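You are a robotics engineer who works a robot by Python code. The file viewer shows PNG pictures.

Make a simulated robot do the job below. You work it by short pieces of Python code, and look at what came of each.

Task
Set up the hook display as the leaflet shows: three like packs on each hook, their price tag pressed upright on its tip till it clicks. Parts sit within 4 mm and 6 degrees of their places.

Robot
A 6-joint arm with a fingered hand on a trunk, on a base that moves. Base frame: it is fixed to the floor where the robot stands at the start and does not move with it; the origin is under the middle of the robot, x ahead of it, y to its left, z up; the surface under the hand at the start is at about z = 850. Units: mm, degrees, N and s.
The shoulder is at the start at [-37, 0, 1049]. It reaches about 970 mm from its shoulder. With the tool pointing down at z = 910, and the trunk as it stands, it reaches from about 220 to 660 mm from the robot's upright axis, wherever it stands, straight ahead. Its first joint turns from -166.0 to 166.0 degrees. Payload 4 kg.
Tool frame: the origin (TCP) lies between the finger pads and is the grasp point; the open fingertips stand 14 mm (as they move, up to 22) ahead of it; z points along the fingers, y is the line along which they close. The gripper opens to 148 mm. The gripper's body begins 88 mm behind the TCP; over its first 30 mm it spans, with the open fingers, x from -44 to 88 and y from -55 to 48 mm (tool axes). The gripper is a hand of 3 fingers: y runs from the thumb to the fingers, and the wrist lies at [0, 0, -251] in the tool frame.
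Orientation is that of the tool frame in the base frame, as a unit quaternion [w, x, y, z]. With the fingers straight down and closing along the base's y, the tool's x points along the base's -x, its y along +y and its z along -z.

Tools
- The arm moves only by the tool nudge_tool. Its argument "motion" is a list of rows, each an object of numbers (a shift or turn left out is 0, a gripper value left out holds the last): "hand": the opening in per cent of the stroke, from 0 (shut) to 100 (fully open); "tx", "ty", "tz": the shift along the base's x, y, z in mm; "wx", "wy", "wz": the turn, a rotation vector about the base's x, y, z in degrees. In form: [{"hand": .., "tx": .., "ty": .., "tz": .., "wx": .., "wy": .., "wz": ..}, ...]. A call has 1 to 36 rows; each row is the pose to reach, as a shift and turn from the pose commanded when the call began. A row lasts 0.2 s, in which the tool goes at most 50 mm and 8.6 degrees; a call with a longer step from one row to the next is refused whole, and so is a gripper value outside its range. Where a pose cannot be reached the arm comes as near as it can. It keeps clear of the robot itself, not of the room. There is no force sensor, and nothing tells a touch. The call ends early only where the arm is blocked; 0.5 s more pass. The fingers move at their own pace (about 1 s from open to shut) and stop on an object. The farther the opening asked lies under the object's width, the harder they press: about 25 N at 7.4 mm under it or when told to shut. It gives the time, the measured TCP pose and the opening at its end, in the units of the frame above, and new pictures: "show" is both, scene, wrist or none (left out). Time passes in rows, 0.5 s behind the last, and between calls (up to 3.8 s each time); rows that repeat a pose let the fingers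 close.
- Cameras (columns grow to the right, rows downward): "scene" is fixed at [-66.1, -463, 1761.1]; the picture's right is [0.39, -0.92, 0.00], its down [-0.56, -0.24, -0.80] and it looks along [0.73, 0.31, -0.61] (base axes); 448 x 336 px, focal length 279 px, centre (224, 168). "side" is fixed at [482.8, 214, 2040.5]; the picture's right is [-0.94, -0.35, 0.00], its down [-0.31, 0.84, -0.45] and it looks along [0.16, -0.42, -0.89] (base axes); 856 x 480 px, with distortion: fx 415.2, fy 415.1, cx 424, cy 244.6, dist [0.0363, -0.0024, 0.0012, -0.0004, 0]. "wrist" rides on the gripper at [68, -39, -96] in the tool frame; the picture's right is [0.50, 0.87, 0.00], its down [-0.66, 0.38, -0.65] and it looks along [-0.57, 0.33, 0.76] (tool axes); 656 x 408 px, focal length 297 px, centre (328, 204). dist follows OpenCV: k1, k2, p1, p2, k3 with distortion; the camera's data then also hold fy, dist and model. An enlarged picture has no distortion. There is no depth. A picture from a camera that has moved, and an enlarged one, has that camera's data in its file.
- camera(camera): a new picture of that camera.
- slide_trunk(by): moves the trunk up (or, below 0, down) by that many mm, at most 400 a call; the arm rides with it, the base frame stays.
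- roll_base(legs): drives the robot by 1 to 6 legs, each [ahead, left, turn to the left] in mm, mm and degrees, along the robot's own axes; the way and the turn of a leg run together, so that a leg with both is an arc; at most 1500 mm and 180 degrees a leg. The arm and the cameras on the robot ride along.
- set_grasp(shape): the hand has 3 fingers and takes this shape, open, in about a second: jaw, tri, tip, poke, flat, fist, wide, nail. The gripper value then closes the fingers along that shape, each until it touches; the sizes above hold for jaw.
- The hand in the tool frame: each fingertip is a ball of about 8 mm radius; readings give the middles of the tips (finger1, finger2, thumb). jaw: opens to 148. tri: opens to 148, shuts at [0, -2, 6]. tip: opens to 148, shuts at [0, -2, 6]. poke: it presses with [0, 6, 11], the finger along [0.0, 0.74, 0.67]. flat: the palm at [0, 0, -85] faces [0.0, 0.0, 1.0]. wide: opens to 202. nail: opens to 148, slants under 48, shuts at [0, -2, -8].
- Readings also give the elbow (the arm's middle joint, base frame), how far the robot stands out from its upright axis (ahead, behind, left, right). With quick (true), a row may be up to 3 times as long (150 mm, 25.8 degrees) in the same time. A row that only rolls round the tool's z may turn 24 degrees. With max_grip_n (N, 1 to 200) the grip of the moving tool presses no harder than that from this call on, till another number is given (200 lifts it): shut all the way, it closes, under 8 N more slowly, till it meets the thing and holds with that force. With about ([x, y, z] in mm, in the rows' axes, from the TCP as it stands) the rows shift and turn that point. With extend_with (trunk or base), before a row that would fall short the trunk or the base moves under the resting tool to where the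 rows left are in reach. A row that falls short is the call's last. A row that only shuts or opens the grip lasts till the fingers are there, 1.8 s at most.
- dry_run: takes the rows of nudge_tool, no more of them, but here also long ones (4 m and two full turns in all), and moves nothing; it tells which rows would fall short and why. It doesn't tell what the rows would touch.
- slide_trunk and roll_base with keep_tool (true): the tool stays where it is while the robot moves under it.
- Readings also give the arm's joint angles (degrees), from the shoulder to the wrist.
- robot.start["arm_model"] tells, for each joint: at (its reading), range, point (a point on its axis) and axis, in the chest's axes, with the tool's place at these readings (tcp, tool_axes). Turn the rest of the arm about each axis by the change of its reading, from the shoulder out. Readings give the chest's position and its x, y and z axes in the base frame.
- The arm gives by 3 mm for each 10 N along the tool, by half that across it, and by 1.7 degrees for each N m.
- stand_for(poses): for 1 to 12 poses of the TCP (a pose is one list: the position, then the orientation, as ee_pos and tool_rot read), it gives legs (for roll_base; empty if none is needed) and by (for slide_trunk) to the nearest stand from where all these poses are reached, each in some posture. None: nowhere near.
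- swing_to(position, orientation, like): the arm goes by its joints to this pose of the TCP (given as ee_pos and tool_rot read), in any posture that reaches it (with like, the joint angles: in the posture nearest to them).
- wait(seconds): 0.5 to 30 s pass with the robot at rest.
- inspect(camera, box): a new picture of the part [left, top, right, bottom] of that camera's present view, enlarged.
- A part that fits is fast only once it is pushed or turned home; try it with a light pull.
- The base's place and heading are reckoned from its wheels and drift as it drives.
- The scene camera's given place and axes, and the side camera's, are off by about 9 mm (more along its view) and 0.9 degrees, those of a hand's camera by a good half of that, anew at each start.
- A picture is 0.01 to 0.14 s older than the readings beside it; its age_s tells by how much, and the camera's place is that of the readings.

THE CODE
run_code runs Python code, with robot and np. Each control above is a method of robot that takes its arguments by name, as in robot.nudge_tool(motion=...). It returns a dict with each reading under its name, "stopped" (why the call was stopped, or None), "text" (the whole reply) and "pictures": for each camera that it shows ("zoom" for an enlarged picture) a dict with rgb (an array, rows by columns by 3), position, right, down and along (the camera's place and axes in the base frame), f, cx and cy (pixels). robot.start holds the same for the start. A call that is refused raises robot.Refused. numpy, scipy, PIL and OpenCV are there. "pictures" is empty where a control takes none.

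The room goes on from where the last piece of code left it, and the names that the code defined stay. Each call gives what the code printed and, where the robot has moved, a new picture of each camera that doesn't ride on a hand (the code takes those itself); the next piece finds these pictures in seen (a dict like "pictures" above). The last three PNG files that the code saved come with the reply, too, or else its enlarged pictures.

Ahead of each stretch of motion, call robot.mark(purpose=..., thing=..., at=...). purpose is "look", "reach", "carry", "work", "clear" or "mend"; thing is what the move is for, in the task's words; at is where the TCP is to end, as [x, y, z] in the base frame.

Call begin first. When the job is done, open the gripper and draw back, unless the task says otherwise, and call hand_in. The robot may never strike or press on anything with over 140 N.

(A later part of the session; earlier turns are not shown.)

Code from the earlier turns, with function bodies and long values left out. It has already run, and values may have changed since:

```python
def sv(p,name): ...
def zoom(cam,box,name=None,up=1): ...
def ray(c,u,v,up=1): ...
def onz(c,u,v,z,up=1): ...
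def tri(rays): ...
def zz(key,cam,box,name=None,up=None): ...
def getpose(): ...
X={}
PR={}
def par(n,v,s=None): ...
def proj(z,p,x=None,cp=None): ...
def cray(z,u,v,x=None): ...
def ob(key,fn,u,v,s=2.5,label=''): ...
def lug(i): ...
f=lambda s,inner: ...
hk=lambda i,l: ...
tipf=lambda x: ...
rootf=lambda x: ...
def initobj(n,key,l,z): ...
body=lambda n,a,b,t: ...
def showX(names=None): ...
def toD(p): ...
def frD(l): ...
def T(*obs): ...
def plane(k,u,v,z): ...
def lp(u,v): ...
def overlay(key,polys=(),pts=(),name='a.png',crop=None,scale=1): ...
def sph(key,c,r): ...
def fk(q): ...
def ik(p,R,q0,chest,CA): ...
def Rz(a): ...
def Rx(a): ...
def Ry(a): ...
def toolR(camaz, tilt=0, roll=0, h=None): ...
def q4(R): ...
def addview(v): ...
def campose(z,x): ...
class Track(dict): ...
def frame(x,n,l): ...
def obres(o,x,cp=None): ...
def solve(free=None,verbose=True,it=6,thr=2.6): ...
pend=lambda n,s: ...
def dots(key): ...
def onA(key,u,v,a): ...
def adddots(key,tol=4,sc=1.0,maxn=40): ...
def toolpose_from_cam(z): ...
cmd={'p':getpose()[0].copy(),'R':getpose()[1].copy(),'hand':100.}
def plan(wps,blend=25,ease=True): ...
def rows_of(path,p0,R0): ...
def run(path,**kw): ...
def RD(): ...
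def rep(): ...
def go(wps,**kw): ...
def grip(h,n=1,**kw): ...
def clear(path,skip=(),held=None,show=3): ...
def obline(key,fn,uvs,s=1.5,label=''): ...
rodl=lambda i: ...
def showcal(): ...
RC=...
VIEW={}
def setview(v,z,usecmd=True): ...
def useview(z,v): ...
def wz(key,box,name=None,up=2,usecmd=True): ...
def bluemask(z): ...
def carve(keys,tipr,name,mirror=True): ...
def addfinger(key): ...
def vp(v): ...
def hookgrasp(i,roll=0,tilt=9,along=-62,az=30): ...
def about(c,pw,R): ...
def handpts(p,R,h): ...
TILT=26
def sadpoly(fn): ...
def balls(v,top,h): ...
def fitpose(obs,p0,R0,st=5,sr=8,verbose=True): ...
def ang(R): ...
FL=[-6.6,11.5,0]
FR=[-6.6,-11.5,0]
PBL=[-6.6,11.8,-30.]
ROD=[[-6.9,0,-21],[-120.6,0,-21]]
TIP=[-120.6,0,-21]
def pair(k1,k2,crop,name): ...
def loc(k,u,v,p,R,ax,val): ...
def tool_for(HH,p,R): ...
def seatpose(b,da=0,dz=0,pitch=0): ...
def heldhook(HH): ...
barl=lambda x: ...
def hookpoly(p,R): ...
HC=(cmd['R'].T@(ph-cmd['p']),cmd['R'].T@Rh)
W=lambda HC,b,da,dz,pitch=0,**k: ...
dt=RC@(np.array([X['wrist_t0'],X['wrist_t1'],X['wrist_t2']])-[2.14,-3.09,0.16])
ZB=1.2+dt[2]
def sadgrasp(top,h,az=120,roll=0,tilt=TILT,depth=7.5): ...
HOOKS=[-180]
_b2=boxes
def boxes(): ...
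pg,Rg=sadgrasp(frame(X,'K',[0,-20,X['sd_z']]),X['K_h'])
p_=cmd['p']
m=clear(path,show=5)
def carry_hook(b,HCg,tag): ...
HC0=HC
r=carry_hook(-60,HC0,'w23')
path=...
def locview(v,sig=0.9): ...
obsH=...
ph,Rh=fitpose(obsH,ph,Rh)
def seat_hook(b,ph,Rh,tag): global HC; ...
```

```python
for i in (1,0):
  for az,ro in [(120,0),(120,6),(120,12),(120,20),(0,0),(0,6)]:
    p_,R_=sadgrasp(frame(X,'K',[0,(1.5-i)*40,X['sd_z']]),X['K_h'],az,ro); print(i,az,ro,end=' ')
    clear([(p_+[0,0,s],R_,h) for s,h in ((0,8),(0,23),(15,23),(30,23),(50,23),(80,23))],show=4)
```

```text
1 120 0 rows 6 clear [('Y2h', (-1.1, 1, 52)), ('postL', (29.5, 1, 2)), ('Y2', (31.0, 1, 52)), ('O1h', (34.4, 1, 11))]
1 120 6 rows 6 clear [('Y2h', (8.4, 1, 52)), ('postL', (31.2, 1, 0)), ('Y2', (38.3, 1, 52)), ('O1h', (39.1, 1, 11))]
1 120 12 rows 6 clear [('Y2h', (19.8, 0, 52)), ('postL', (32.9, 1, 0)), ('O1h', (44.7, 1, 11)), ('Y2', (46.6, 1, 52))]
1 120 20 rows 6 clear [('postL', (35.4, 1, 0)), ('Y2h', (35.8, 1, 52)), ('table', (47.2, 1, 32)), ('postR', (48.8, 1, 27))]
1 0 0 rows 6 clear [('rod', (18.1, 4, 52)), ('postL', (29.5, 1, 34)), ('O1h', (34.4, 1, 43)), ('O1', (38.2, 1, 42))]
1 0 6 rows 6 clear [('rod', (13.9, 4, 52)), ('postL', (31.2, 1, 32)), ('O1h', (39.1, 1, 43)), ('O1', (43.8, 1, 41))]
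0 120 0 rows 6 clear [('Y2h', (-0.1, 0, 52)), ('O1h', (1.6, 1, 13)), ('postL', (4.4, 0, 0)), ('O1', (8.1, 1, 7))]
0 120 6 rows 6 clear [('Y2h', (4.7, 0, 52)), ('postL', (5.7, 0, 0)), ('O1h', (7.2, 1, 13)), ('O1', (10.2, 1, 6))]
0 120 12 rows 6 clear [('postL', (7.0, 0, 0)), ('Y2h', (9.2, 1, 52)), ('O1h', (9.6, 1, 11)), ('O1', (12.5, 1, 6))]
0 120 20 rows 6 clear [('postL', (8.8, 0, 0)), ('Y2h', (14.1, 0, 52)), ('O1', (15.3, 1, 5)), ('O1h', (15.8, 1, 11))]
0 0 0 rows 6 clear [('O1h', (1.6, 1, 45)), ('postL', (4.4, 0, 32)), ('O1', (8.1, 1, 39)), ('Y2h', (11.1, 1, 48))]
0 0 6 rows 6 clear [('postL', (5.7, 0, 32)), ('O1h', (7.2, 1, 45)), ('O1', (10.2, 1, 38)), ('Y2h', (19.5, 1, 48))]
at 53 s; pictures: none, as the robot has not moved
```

```python
def finish_hook(b,nxt,roll,tag):
    go([W(HC,b,0,-0.7,v=4)],ease=False)
    HOOKS.append(b)
    robot.mark(purpose='clear',thing='hook',at=list(map(float,cmd['p']+RD()@[-10,0,20])))
    grip(22)
    if nxt is None: return
    pg,Rg=sadgrasp(frame(X,'K',[0,nxt,X['sd_z']]),X['K_h'],120,roll)
    robot.mark(purpose='reach',thing='hook',at=list(map(float,pg)))
    p_=cmd['p']; g=toD(pg)
    path=plan([dict(p=p_+RD()@[-3,0,20],v=12,blend=6),dict(p=p_+RD()@[-60,-5,30],v=30),dict(p=frD([-180,g[1]-5,270]),R=Rg),dict(p=pg+RD()@[-2,0,25],hand=23),dict(p=pg,v=9)],blend=40)
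    m=clear(path,show=5)
    if m>0:
        run(path); wz(tag+'_z',[250,120,410,250],'a.png')
finish_hook(-60,20,8,'w26')
```

```text
t 53.5 D [  3.2 -60.8 271.3] err [ 0.3 -1.7  1.2] rot [-0.2 -0.  -0.1] gap 12.7 [[4.9, 2.9, 5.9], [-7.1, 3.2, 4.7], [-0.2, -20.4, 5.2]] q [5.3, 18.1, 0.0, 70.0, 5.6, 54.1, -8.0]
t 54.5 D [  4.2 -60.2 271.1] err [ 1.4 -1.1  1. ] rot [-0.2 -0.  -0.1] gap 33.2 [[21.0, 11.9, 5.9], [-20.9, 12.4, 6.0], [-0.3, -24.7, 6.2]] q [5.4, 18.2, 0.0, 70.0, 5.6, 54.0, -8.1]
rows 16 clear [('bar', (8.8, 0, 32)), ('rod', (11.5, 0, 32)), ('Y2h', (12.1, 15, 52)), ('shelf', (16.2, 1, 48)), ('board', (29.3, 0, 16))]
t 58.0 D [-185.7 -162.    68.2] err [ 0.2 -1.6  1. ] rot [-0.2 -0.   0. ] gap 33.3 [[21.0, 11.9, 5.9], [-20.9, 12.4, 6.0], [-0.3, -24.7, 6.2]] q [26.7, 11.0, 0.0, 120.1, 52.3, 29.2, -71.7]
at 58 s; pictures: scene, side, a.png
```

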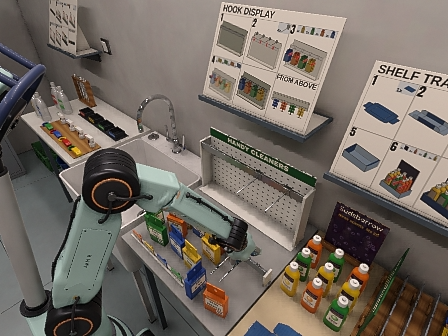

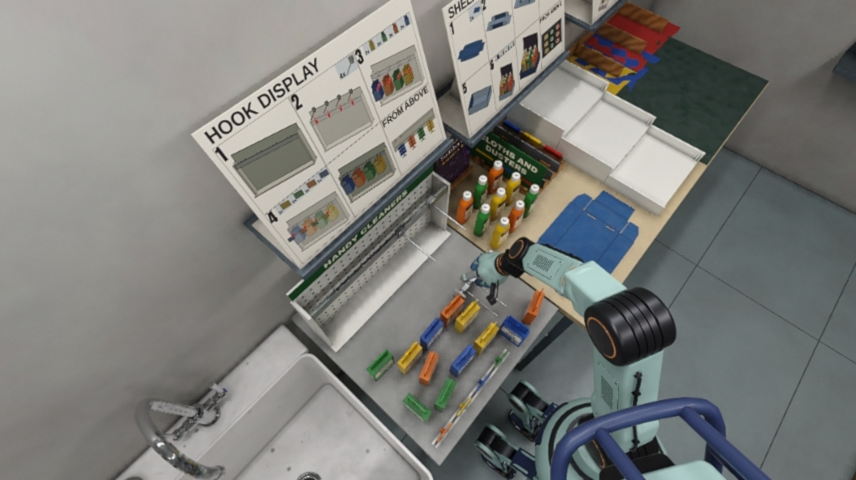

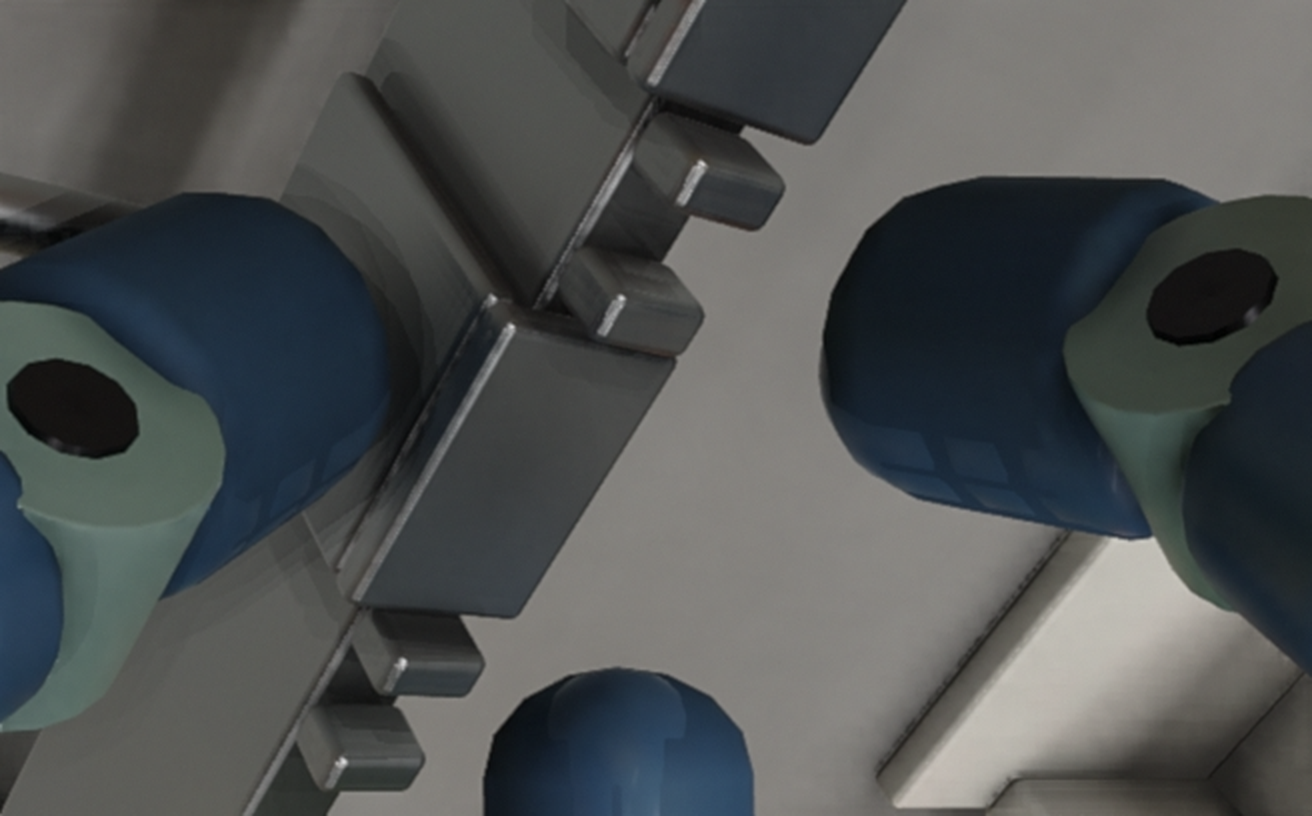

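```python
r=carry_hook(60,HC0,'w27')
wz('w27a_all',[0,0,656,408])
```

```text
t 59.3 D [-186.  -160.2   67.8] err [-0.1  0.2  0.6] rot [-0.2 -0.1  0. ] gap 14.6 [[8.4, 5.1, 5.8], [-7.0, 4.2, 7.3], [-0.3, -22.8, 5.3]] q [26.7, 10.9, 0.0, 120.1, 52.2, 29.2, -71.7]
t 60.9 D [-185.7 -161.8  111.9] err [ 0.2 -1.4  2.7] rot [-0.2 -0.1 -0.2] gap 11.6 [[6.9, 2.4, 6.1], [-5.4, 2.8, 6.6], [0.1, -20.2, 4.9]] q [27.2, 6.6, 0.0, 117.7, 44.3, 33.9, -62.6]
at 61 s; pictures: scene, side, a.png
```

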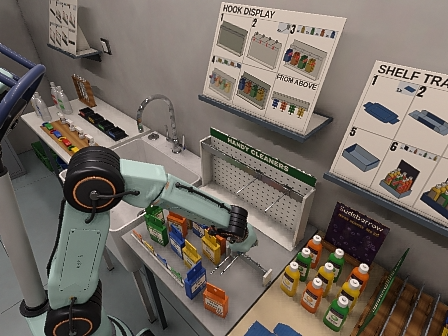

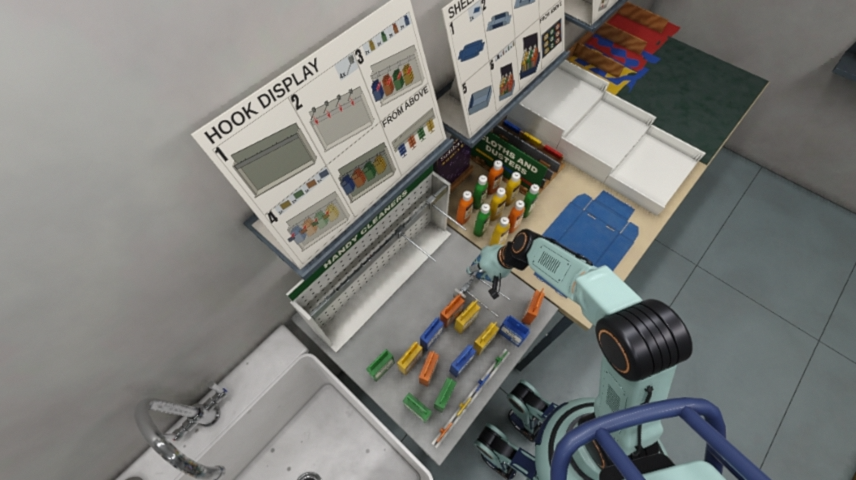

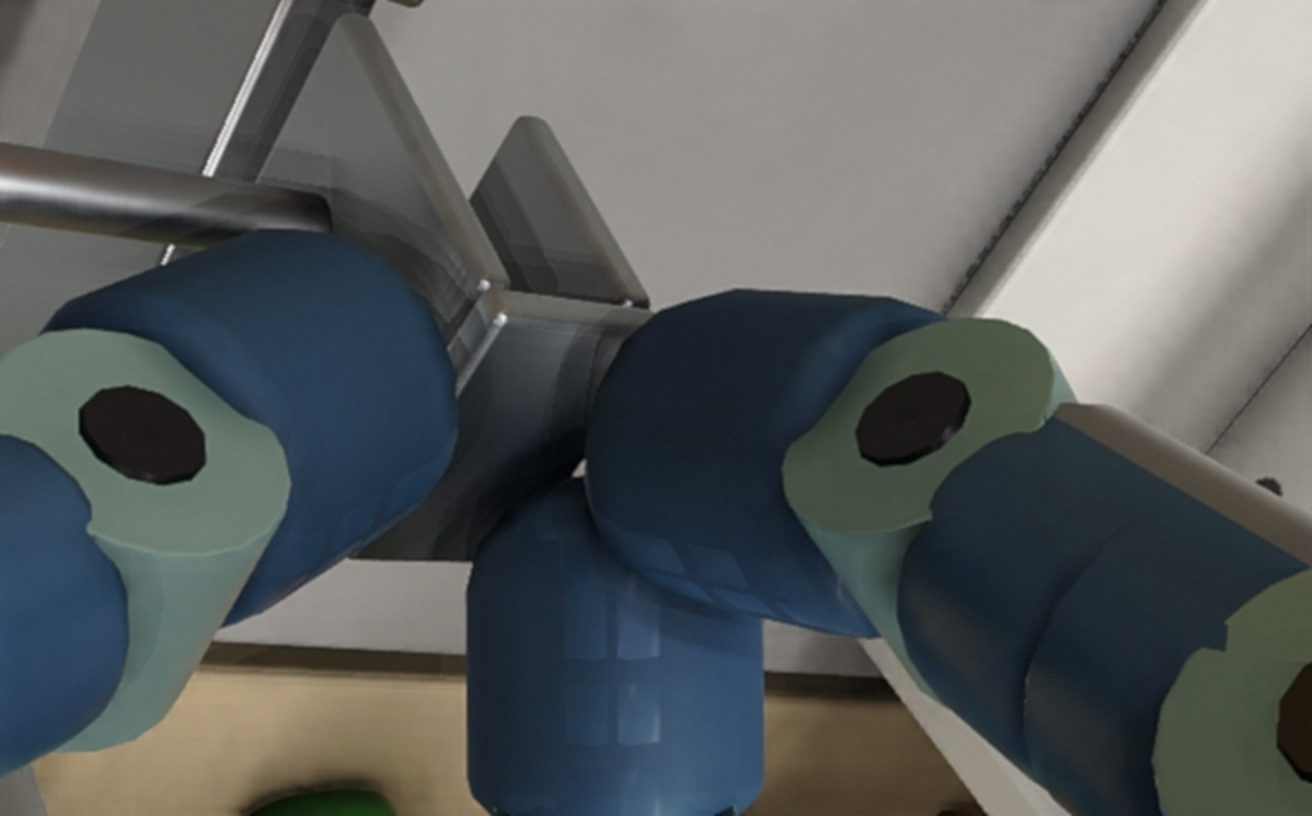

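```python
def to_seat(b,tag,box):
    w=W(HC0,b,-11,31); g=toD(cmd['p'])
    path=plan([dict(p=frD([-192,g[1]+10,215]),v=36),dict(p=frD([-165,(g[1]+b)/2+30,300]),R=w['R'],v=42),dict(p=w['p']+RD()@[-50,-8,2],v=42),dict(p=w['p'],v=22)],blend=60)
    if clear(path,held=heldhook(HC0),show=4)>3:
        run(path); wz(tag+'_z',[230,60,470,250],'a.png'); wz(tag+'_all',[0,0,656,408]); zz('sc_'+tag,'scene',box,'b.png')
to_seat(60,'w28',[196,135,271,191])
```

```text
rows 13 clear [('shelf', (11.1, 12, 48)), ('bar', (13.0, 12, 56)), ('leaf', (33.7, 12, 48)), ('rod', (42.3, 6, 58))]
t 63.9 D [ -8.3  58.1 301.1] err [-0.3 -0.6 -0.7] rot [-0.   0.2  0. ] gap 11.6 [[6.9, 2.4, 6.1], [-5.4, 2.8, 6.6], [0.1, -20.2, 4.9]] q [-8.9, 15.7, 0.0, 69.5, -6.2, 56.0, 10.7]
at 64 s; pictures: scene, side, a.png, b.png
```

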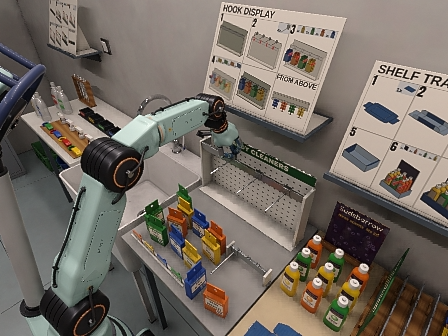

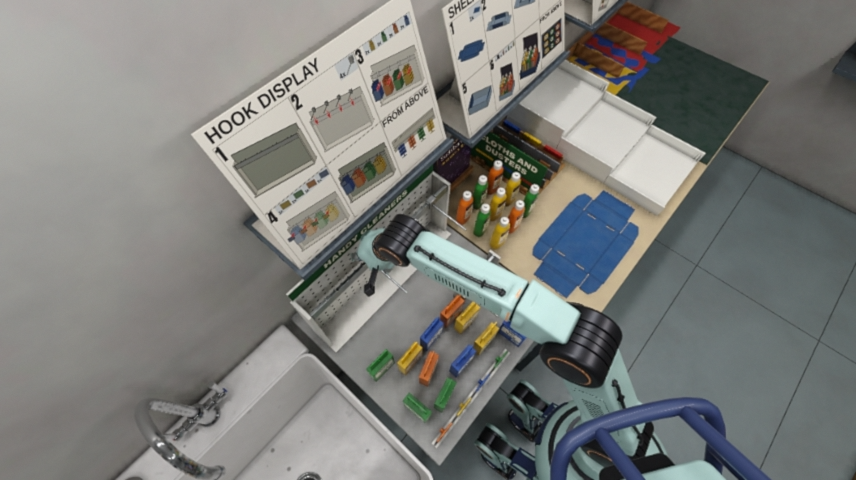

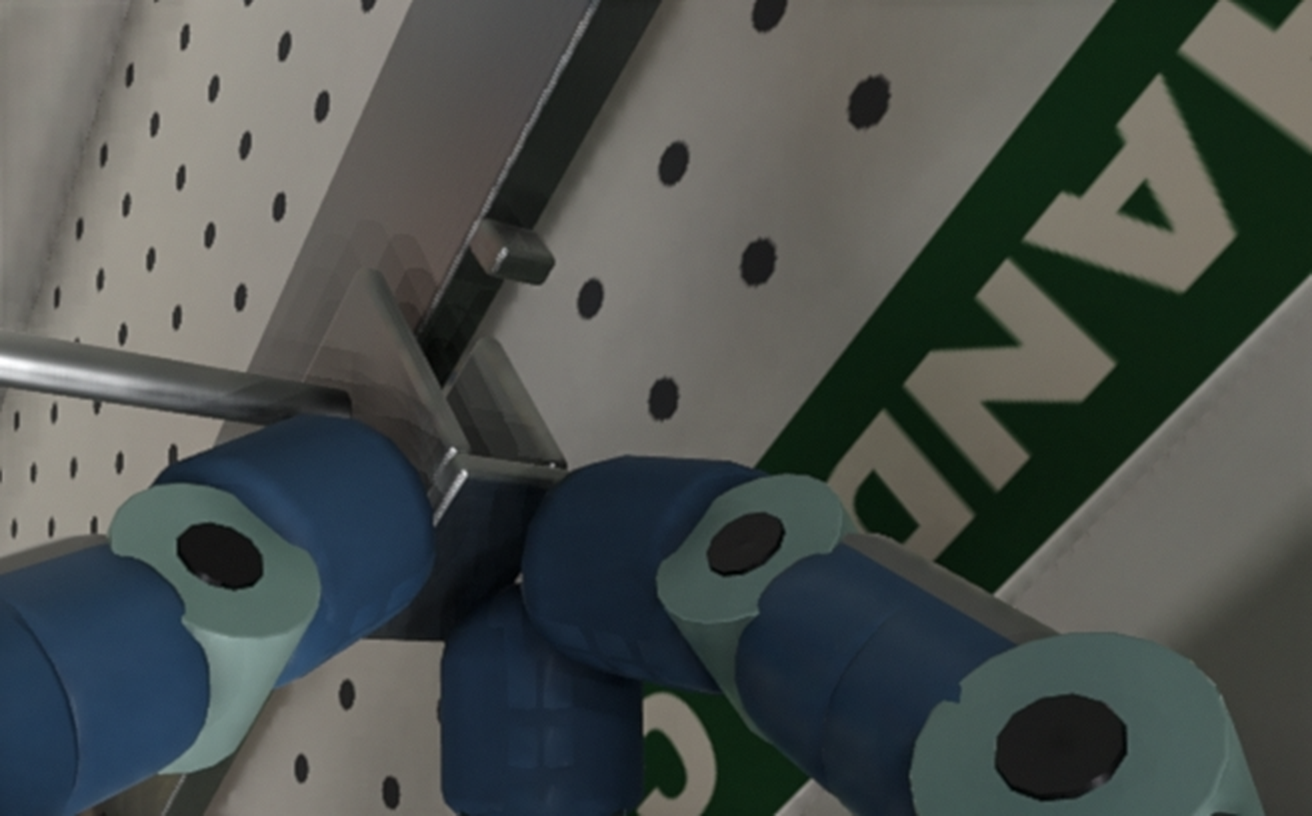

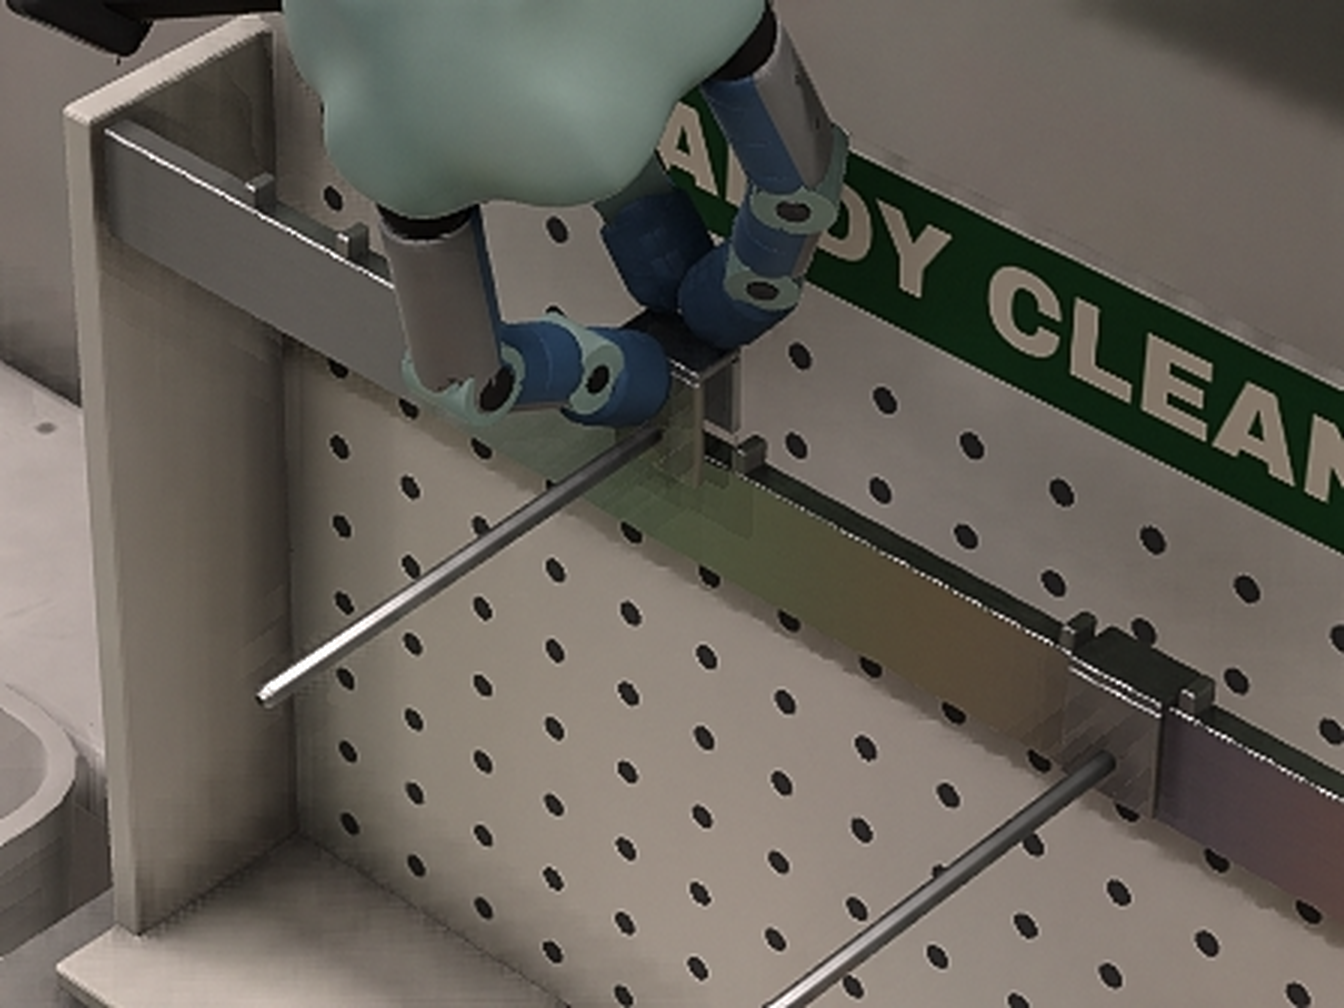

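```python
print(adddots('w28_all',5)); ob('w28_z',lug(2),522,263,s=3,label='lug2'); obline('w28_z',barl,[(593,1),(470,238)],s=2); locview('w28')
ph,Rh=cmd['p']+cmd['R']@HC0[0],cmd['R']@HC0[1]
obsH=[('w28_z',FL,(464,474),2.5),('w28_z',PBL,(367,268),4),('w28_z',ROD,[(1,356),(230,396)],2.5),('sc_w28',TIP,(267,694),2.5),('sc_w28',FR,(697,376),2.5),('sc_w28',[-6.9,0,-21],(655,434),3)]
ph,Rh=fitpose(obsH,ph,Rh); print(toD(ph),ang(Rh))
HC=(cmd['R'].T@(ph-cmd['p']),cmd['R'].T@Rh)
for da,dz in [(-3,26),(1,22.5)]: w=W(HC,60,da,dz); clear([(w['p'],w['R'],5)],show=1)
```

```text
9
rms 0.36
view-cmd [ 0.5 -1.2  0.1]
res [-0.2  0.1 -0.7  0.6 -0.4 -0.4  0.6 -0.4 -0.2 -0.2  0.3 -0.7] sd [0.2 0.3 0.3 0.7 0.4 0.4]
[-10.8  56.6 292.8] [ 1.  -3.2 -0.6]
rows 1 clear [('shelf', (2.3, 0, 48))]
rows 1 clear [('shelf', (3.7, 0, 48))]
at 64 s; pictures: none, as the robot has not moved
```

```python
def seat_hook(b,ph,Rh,tag,pitch=0):
    global HC
    HC=(cmd['R'].T@(ph-cmd['p']),cmd['R'].T@Rh); o=np.sin(np.radians(pitch))*20
    path=plan([W(HC,b,-3+o,26,pitch,v=6),W(HC,b,1.0+o,22.5,pitch,v=4),W(HC,b,1.0+o,15,pitch,v=4),W(HC,b,0.3,9,pitch/2,v=4)],blend=2,ease=False); clear(path,show=2)
    r=run(path); wz(tag+'_z',[230,60,470,250],'a.png')
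seat_hook(60,ph,Rh,'w29',-2)
```

```text
rows 7 clear [('shelf', (6.9, 1, 48)), ('bar', (8.3, 6, 32))]
t 65.8 D [  5.   61.2 282.4] err [ 0.9 -1.   1.4] rot [-0.3  0.1 -0. ] gap 11.7 [[6.9, 2.4, 6.1], [-5.4, 2.8, 6.6], [0.5, -19.1, 5.6]] q [-9.3, 19.7, 0.0, 65.5, -7.1, 58.3, 10.5]
at 66 s; pictures: scene, side, a.png
```

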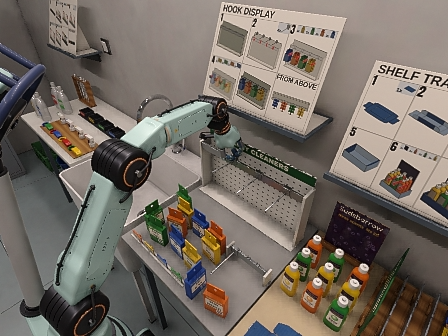

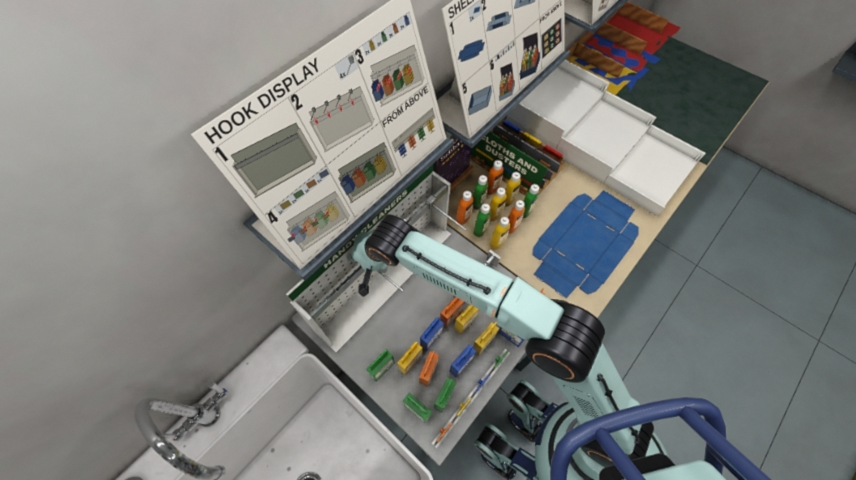

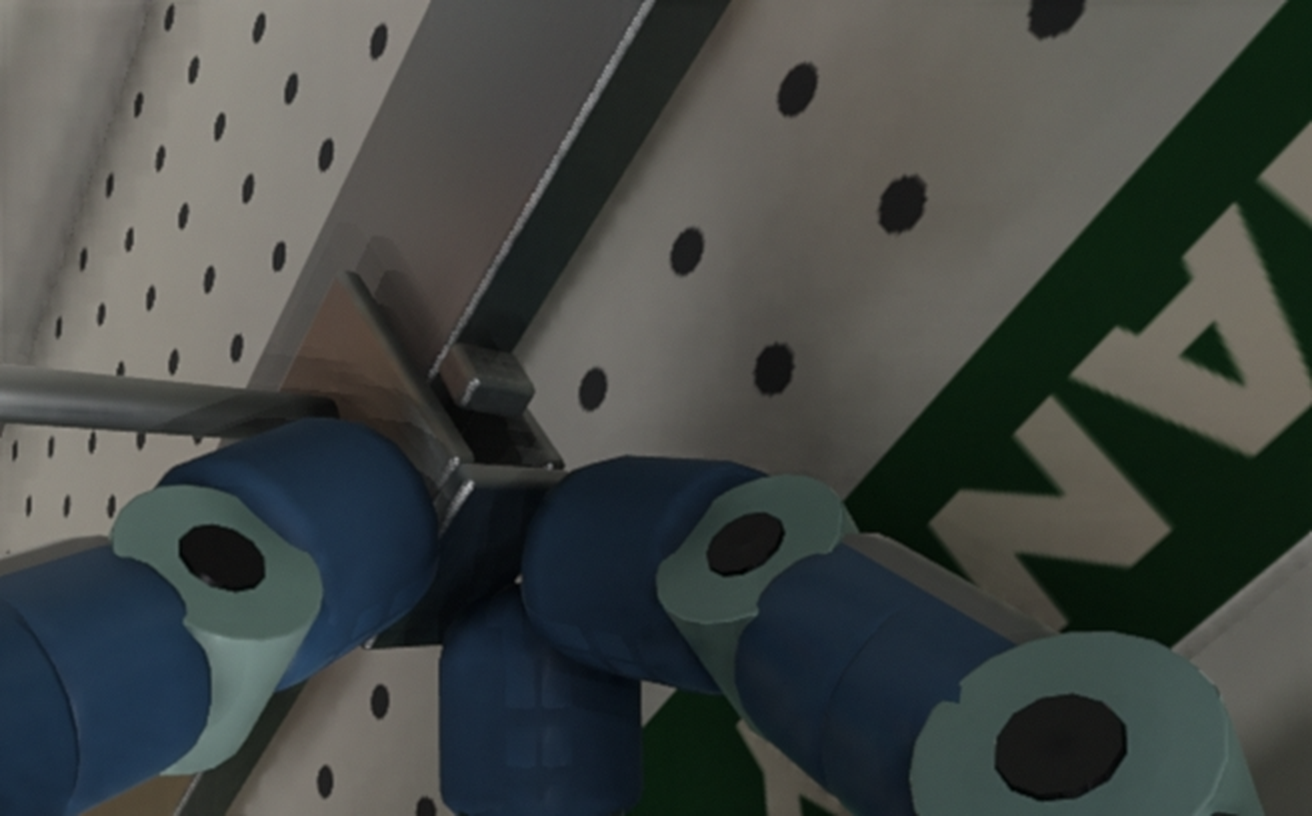

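```python
_sg=sadgrasp
def sadgrasp(top,h,az=120,roll=0,tilt=TILT,depth=8.3): return _sg(top,h,az,roll,tilt,depth)
finish_hook(60,60,8,'w30')
zz('sc_30','scene',[196,135,316,215],'b.png',up=2.5)
```

```text
t 66.6 D [  4.   62.  271.3] err [ 0.1 -0.2  0. ] rot [ 0.  -0.  -0.1] gap 11.6 [[6.9, 2.4, 6.1], [-5.4, 2.8, 6.6], [-0.7, -21.1, 5.9]] q [-9.1, 20.3, 0.0, 65.8, -6.6, 58.3, 10.3]
t 67.5 D [  5.2  63.  273. ] err [1.2 0.7 1.7] rot [ 0.  -0.  -0.1] gap 31.6 [[21.1, 12.3, 6.2], [-21.4, 11.7, 5.7], [-0.1, -25.2, 5.2]] q [-9.1, 20.3, 0.0, 65.8, -6.6, 58.1, 10.3]
rows 17 clear [('Y2h', (5.9, 16, 52)), ('postL', (7.4, 16, 0)), ('O1h', (7.8, 15, 11)), ('bar', (8.8, 0, 32)), ('O1', (10.7, 16, 6))]
t 71.4 D [-184.7 -121.9   68.2] err [ 1.3 -1.4  1.8] rot [0.1 0.  0.1] gap 32.5 [[22.4, 13.4, 5.8], [-21.4, 11.7, 5.7], [-0.1, -25.2, 5.2]] q [21.5, 9.1, 0.0, 122.7, 52.2, 25.9, -67.6]
at 71 s; pictures: scene, side, a.png, b.png
```

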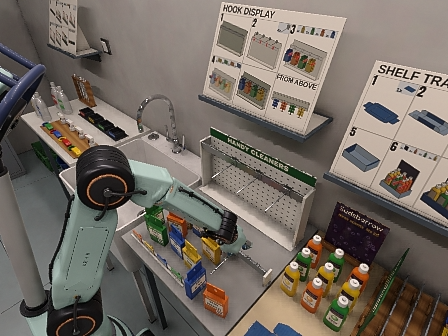

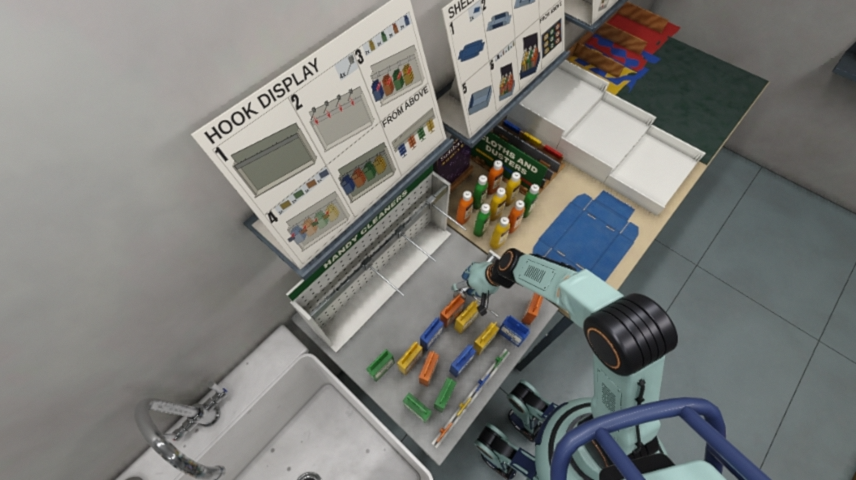

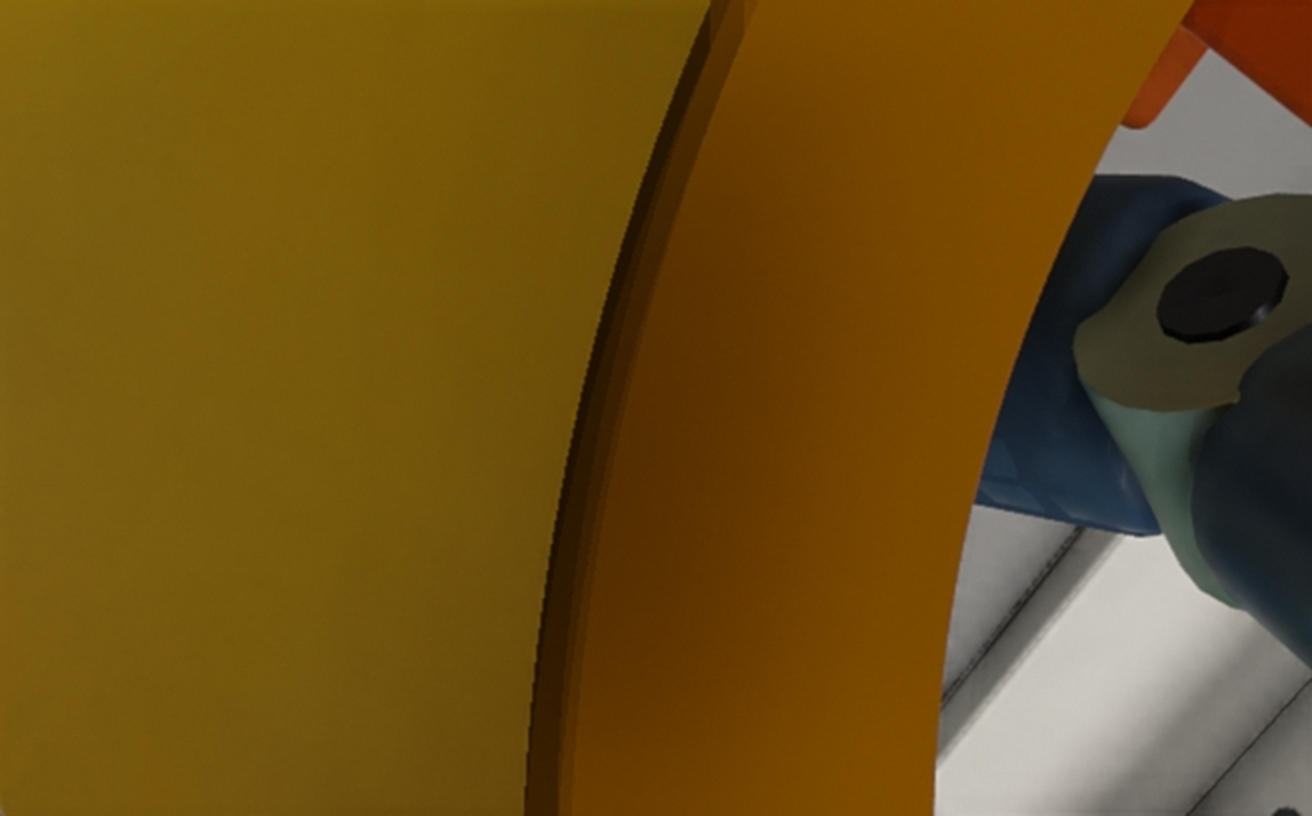

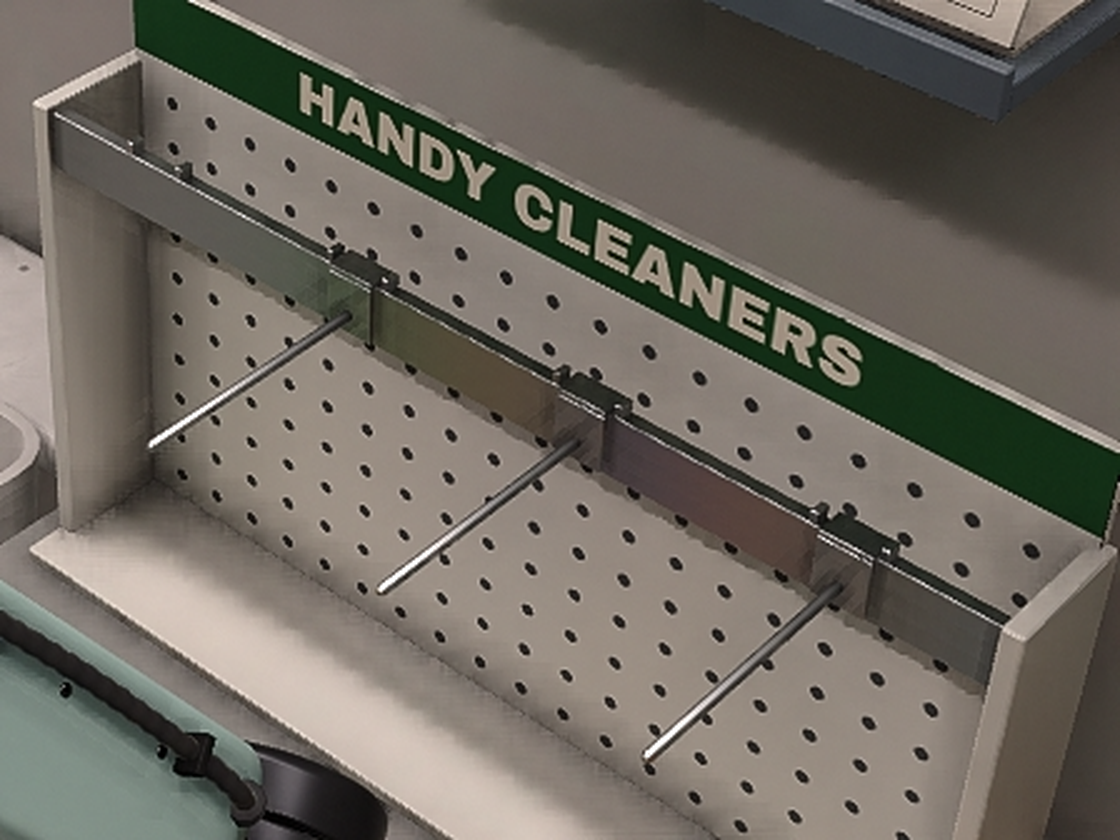

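```python
zz('sd_31','side',[420,255,563,335],'b.png',up=1.2)
r=carry_hook(180,HC0,'w31')
```

```text
t 72.7 D [-184.7 -121.7   68.4] err [ 1.3 -1.3  2. ] rot [0.1 0.  0.1] gap 16.2 [[6.2, 5.3, 7.8], [-11.0, 7.2, 6.4], [-0.3, -23.0, 5.4]] q [21.5, 9.1, 0.0, 122.7, 52.2, 25.9, -67.6]
t 74.4 D [-184.4 -121.8  109.7] err [ 1.6 -1.4  1.3] rot [0.1 0.1 0.1] gap 14.1 [[4.8, 3.2, 5.1], [-7.6, 4.3, 4.8], [-0.4, -20.2, 6.0]] q [21.8, 4.5, 0.0, 120.5, 43.0, 30.6, -57.4]
at 74 s; pictures: scene, side, b.png, a.png
```

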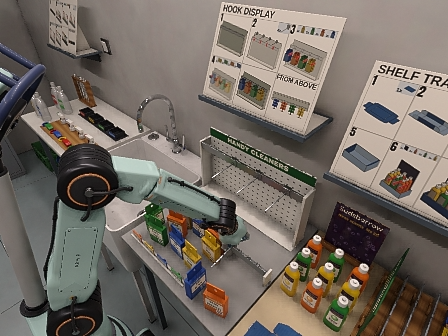

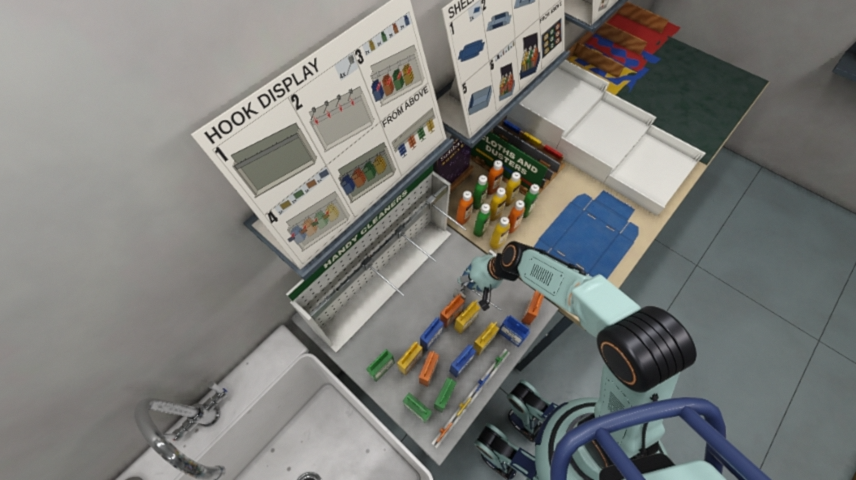

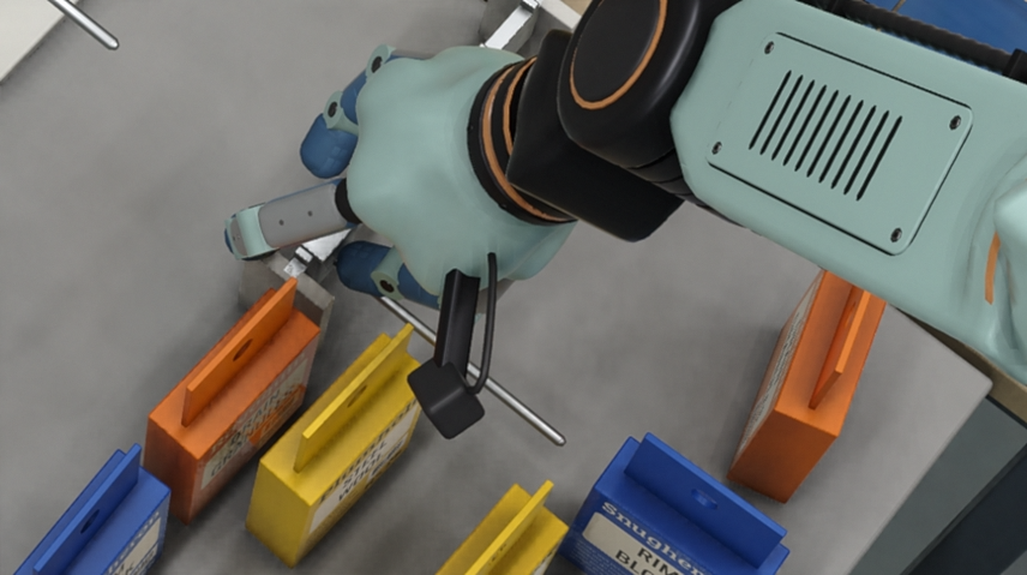

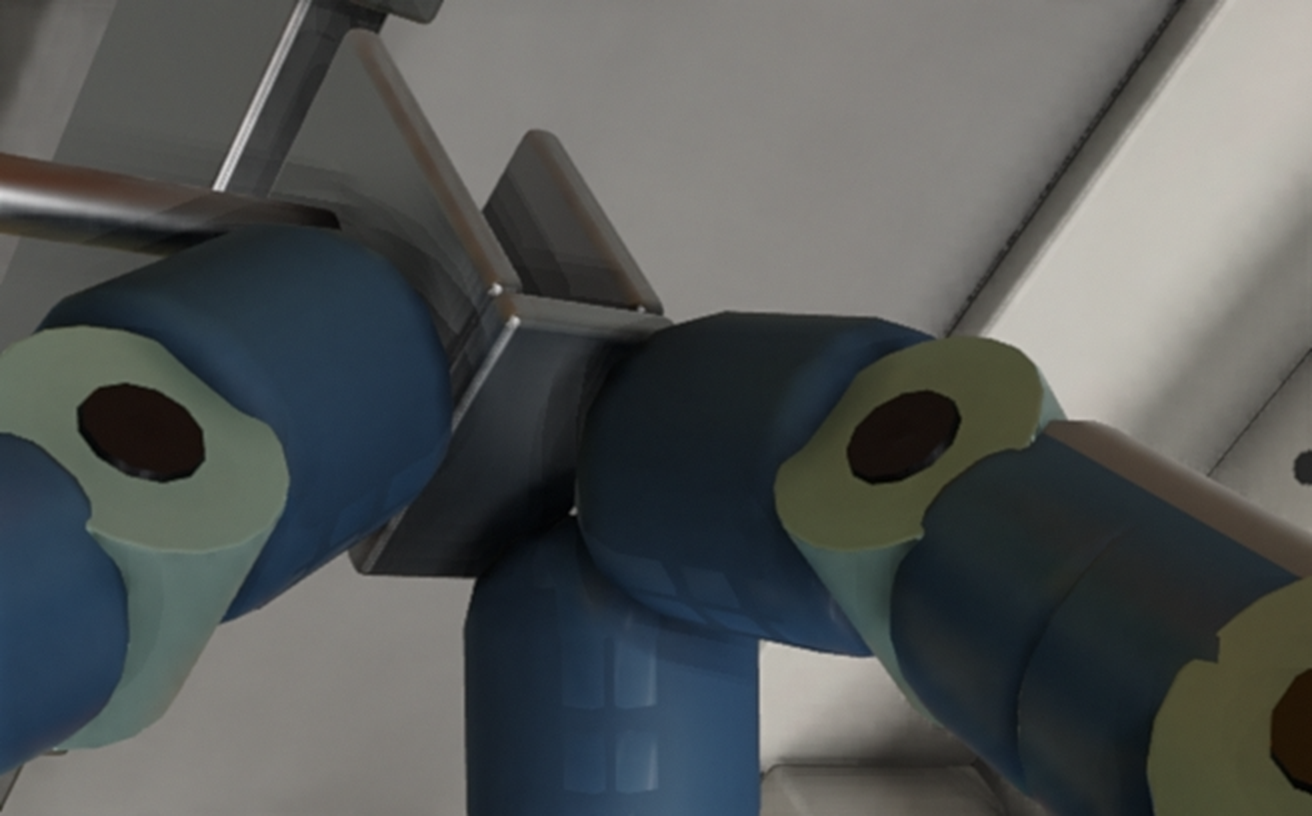

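```python
to_seat(180,'w32',[176,122,251,178])
```

```text
rows 15 clear [('shelf', (11.1, 14, 48)), ('bar', (13.0, 14, 54)), ('B3', (25.2, 0, 59)), ('O1', (25.8, 0, 54))]
t 77.8 D [ -7.  179.6 302.2] err [0.9 0.9 0.4] rot [-0.   0.2 -0.1] gap 14.0 [[4.8, 3.2, 5.1], [-7.6, 4.3, 4.8], [-0.4, -20.2, 6.0]] q [-22.4, 22.1, 0.0, 59.9, -15.5, 61.6, 25.6]
at 78 s; pictures: scene, side, a.png, b.png
```

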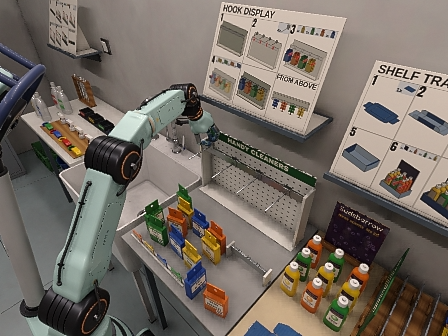

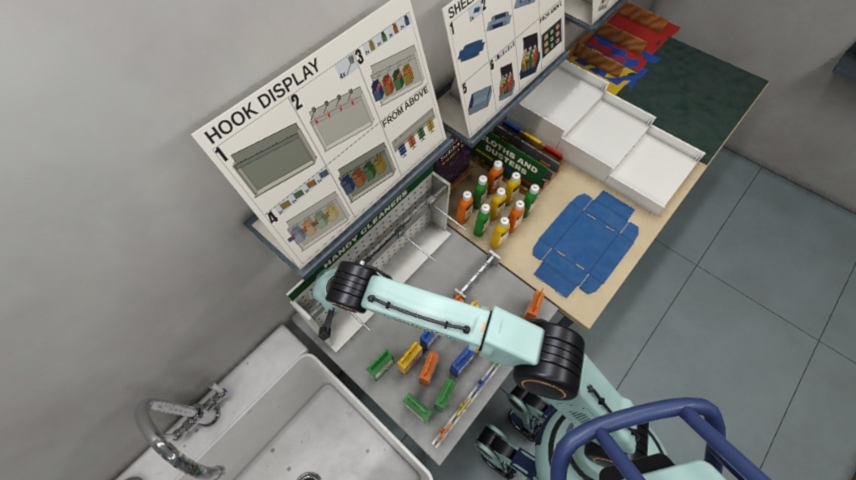

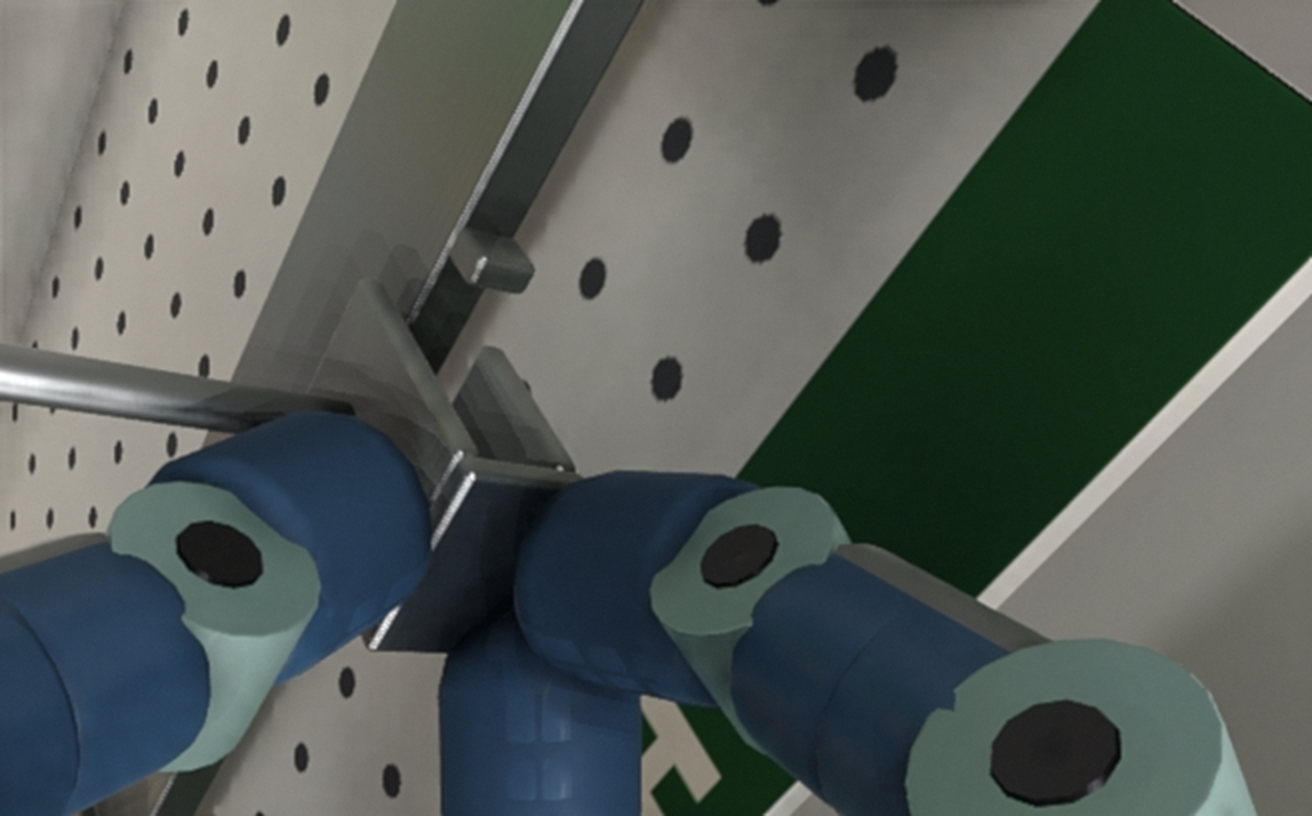

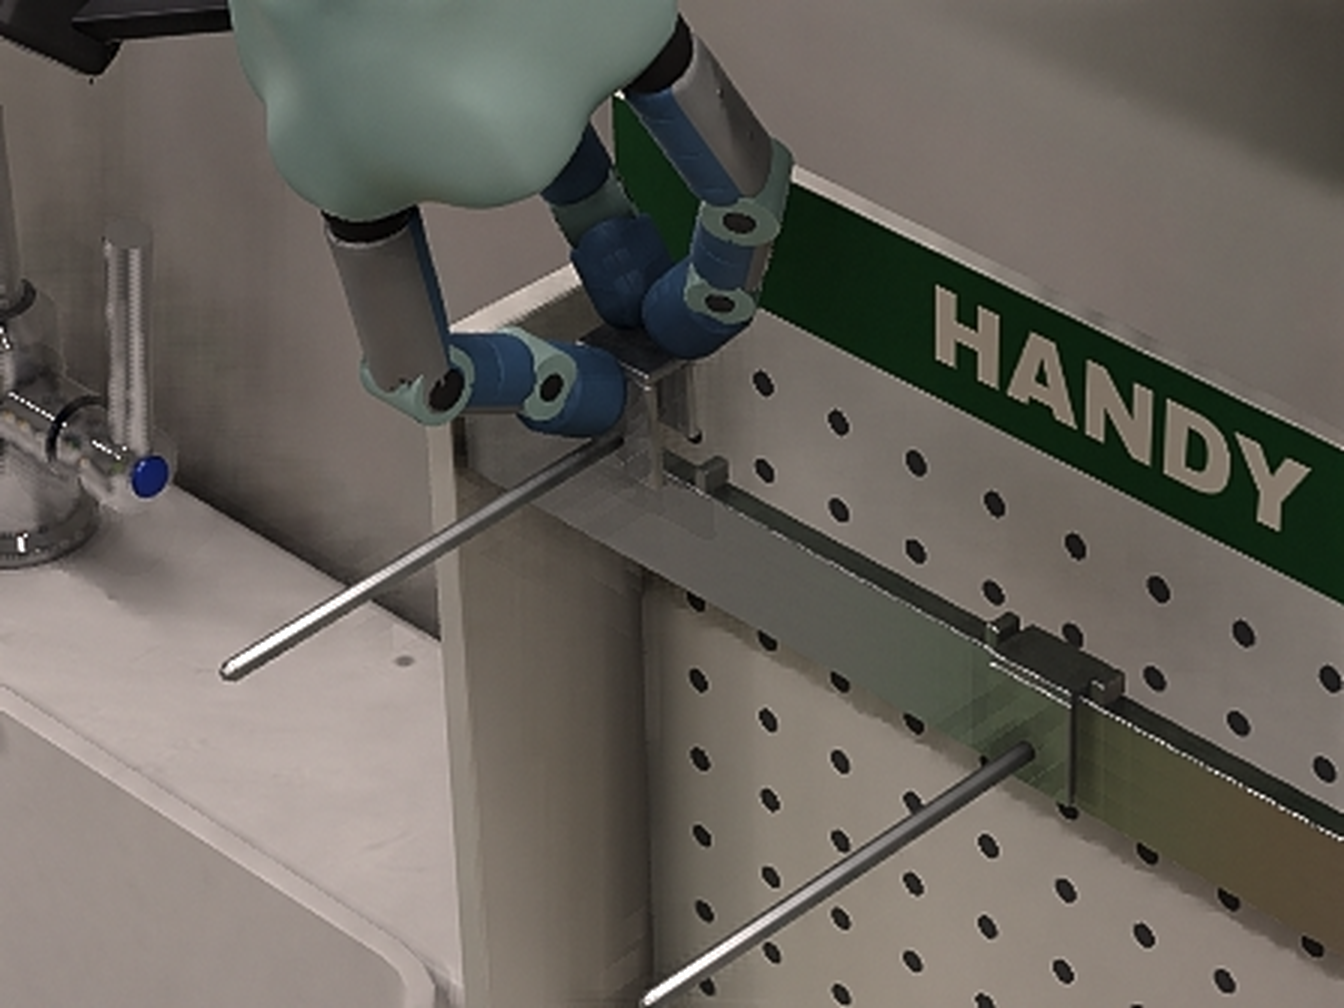

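```python
print(adddots('w32_all',5)); ob('w32_z',lug(0),502,271,s=3,label='lug0'); obline('w32_z',barl,[(577,1),(412,315)],s=2); locview('w32')
ph,Rh=cmd['p']+cmd['R']@HC0[0],cmd['R']@HC0[1]
obsH=[('w32_z',FL,(472,477),2.5),('w32_z',FR,(374,646),3),('w32_z',PBL,(365,280),4),('w32_z',ROD,[(1,371),(230,408)],2.5),('sc_w32',TIP,(231,670),2.5),('sc_w32',FR,(647,378),2.5),('sc_w32',[-6.9,0,-21],(616,438),3)]
ph,Rh=fitpose(obsH,ph,Rh); print(toD(ph),ang(Rh))
seat_hook(180,ph,Rh,'w33',-2)
```

```text
8
rms 0.35
view-cmd [1.7 0.5 0.9]
res [ 0.2 -0.5 -1.4  1.5 -0.1 -0.3 -0.3 -0.7  1.3 -0.9 -0.  -0.6  0.6 -0.3] sd [0.2 0.3 0.3 0.7 0.3 0.4]
[ -9.7 179.5 295.2] [-1.4 -2.8 -0.2]
rows 7 clear [('bar', (6.3, 6, 32)), ('shelf', (10.4, 0, 48))]
t 79.5 D [  2.8 178.9 280. ] err [-0.  -0.2  1.3] rot [-0.1  0.   0.2] gap 14.0 [[4.8, 3.2, 5.1], [-7.6, 4.3, 4.8], [0.0, -20.7, 5.2]] q [-20.9, 24.6, 0.0, 58.8, -12.5, 61.0, 23.5]
at 80 s; pictures: scene, side, a.png
```

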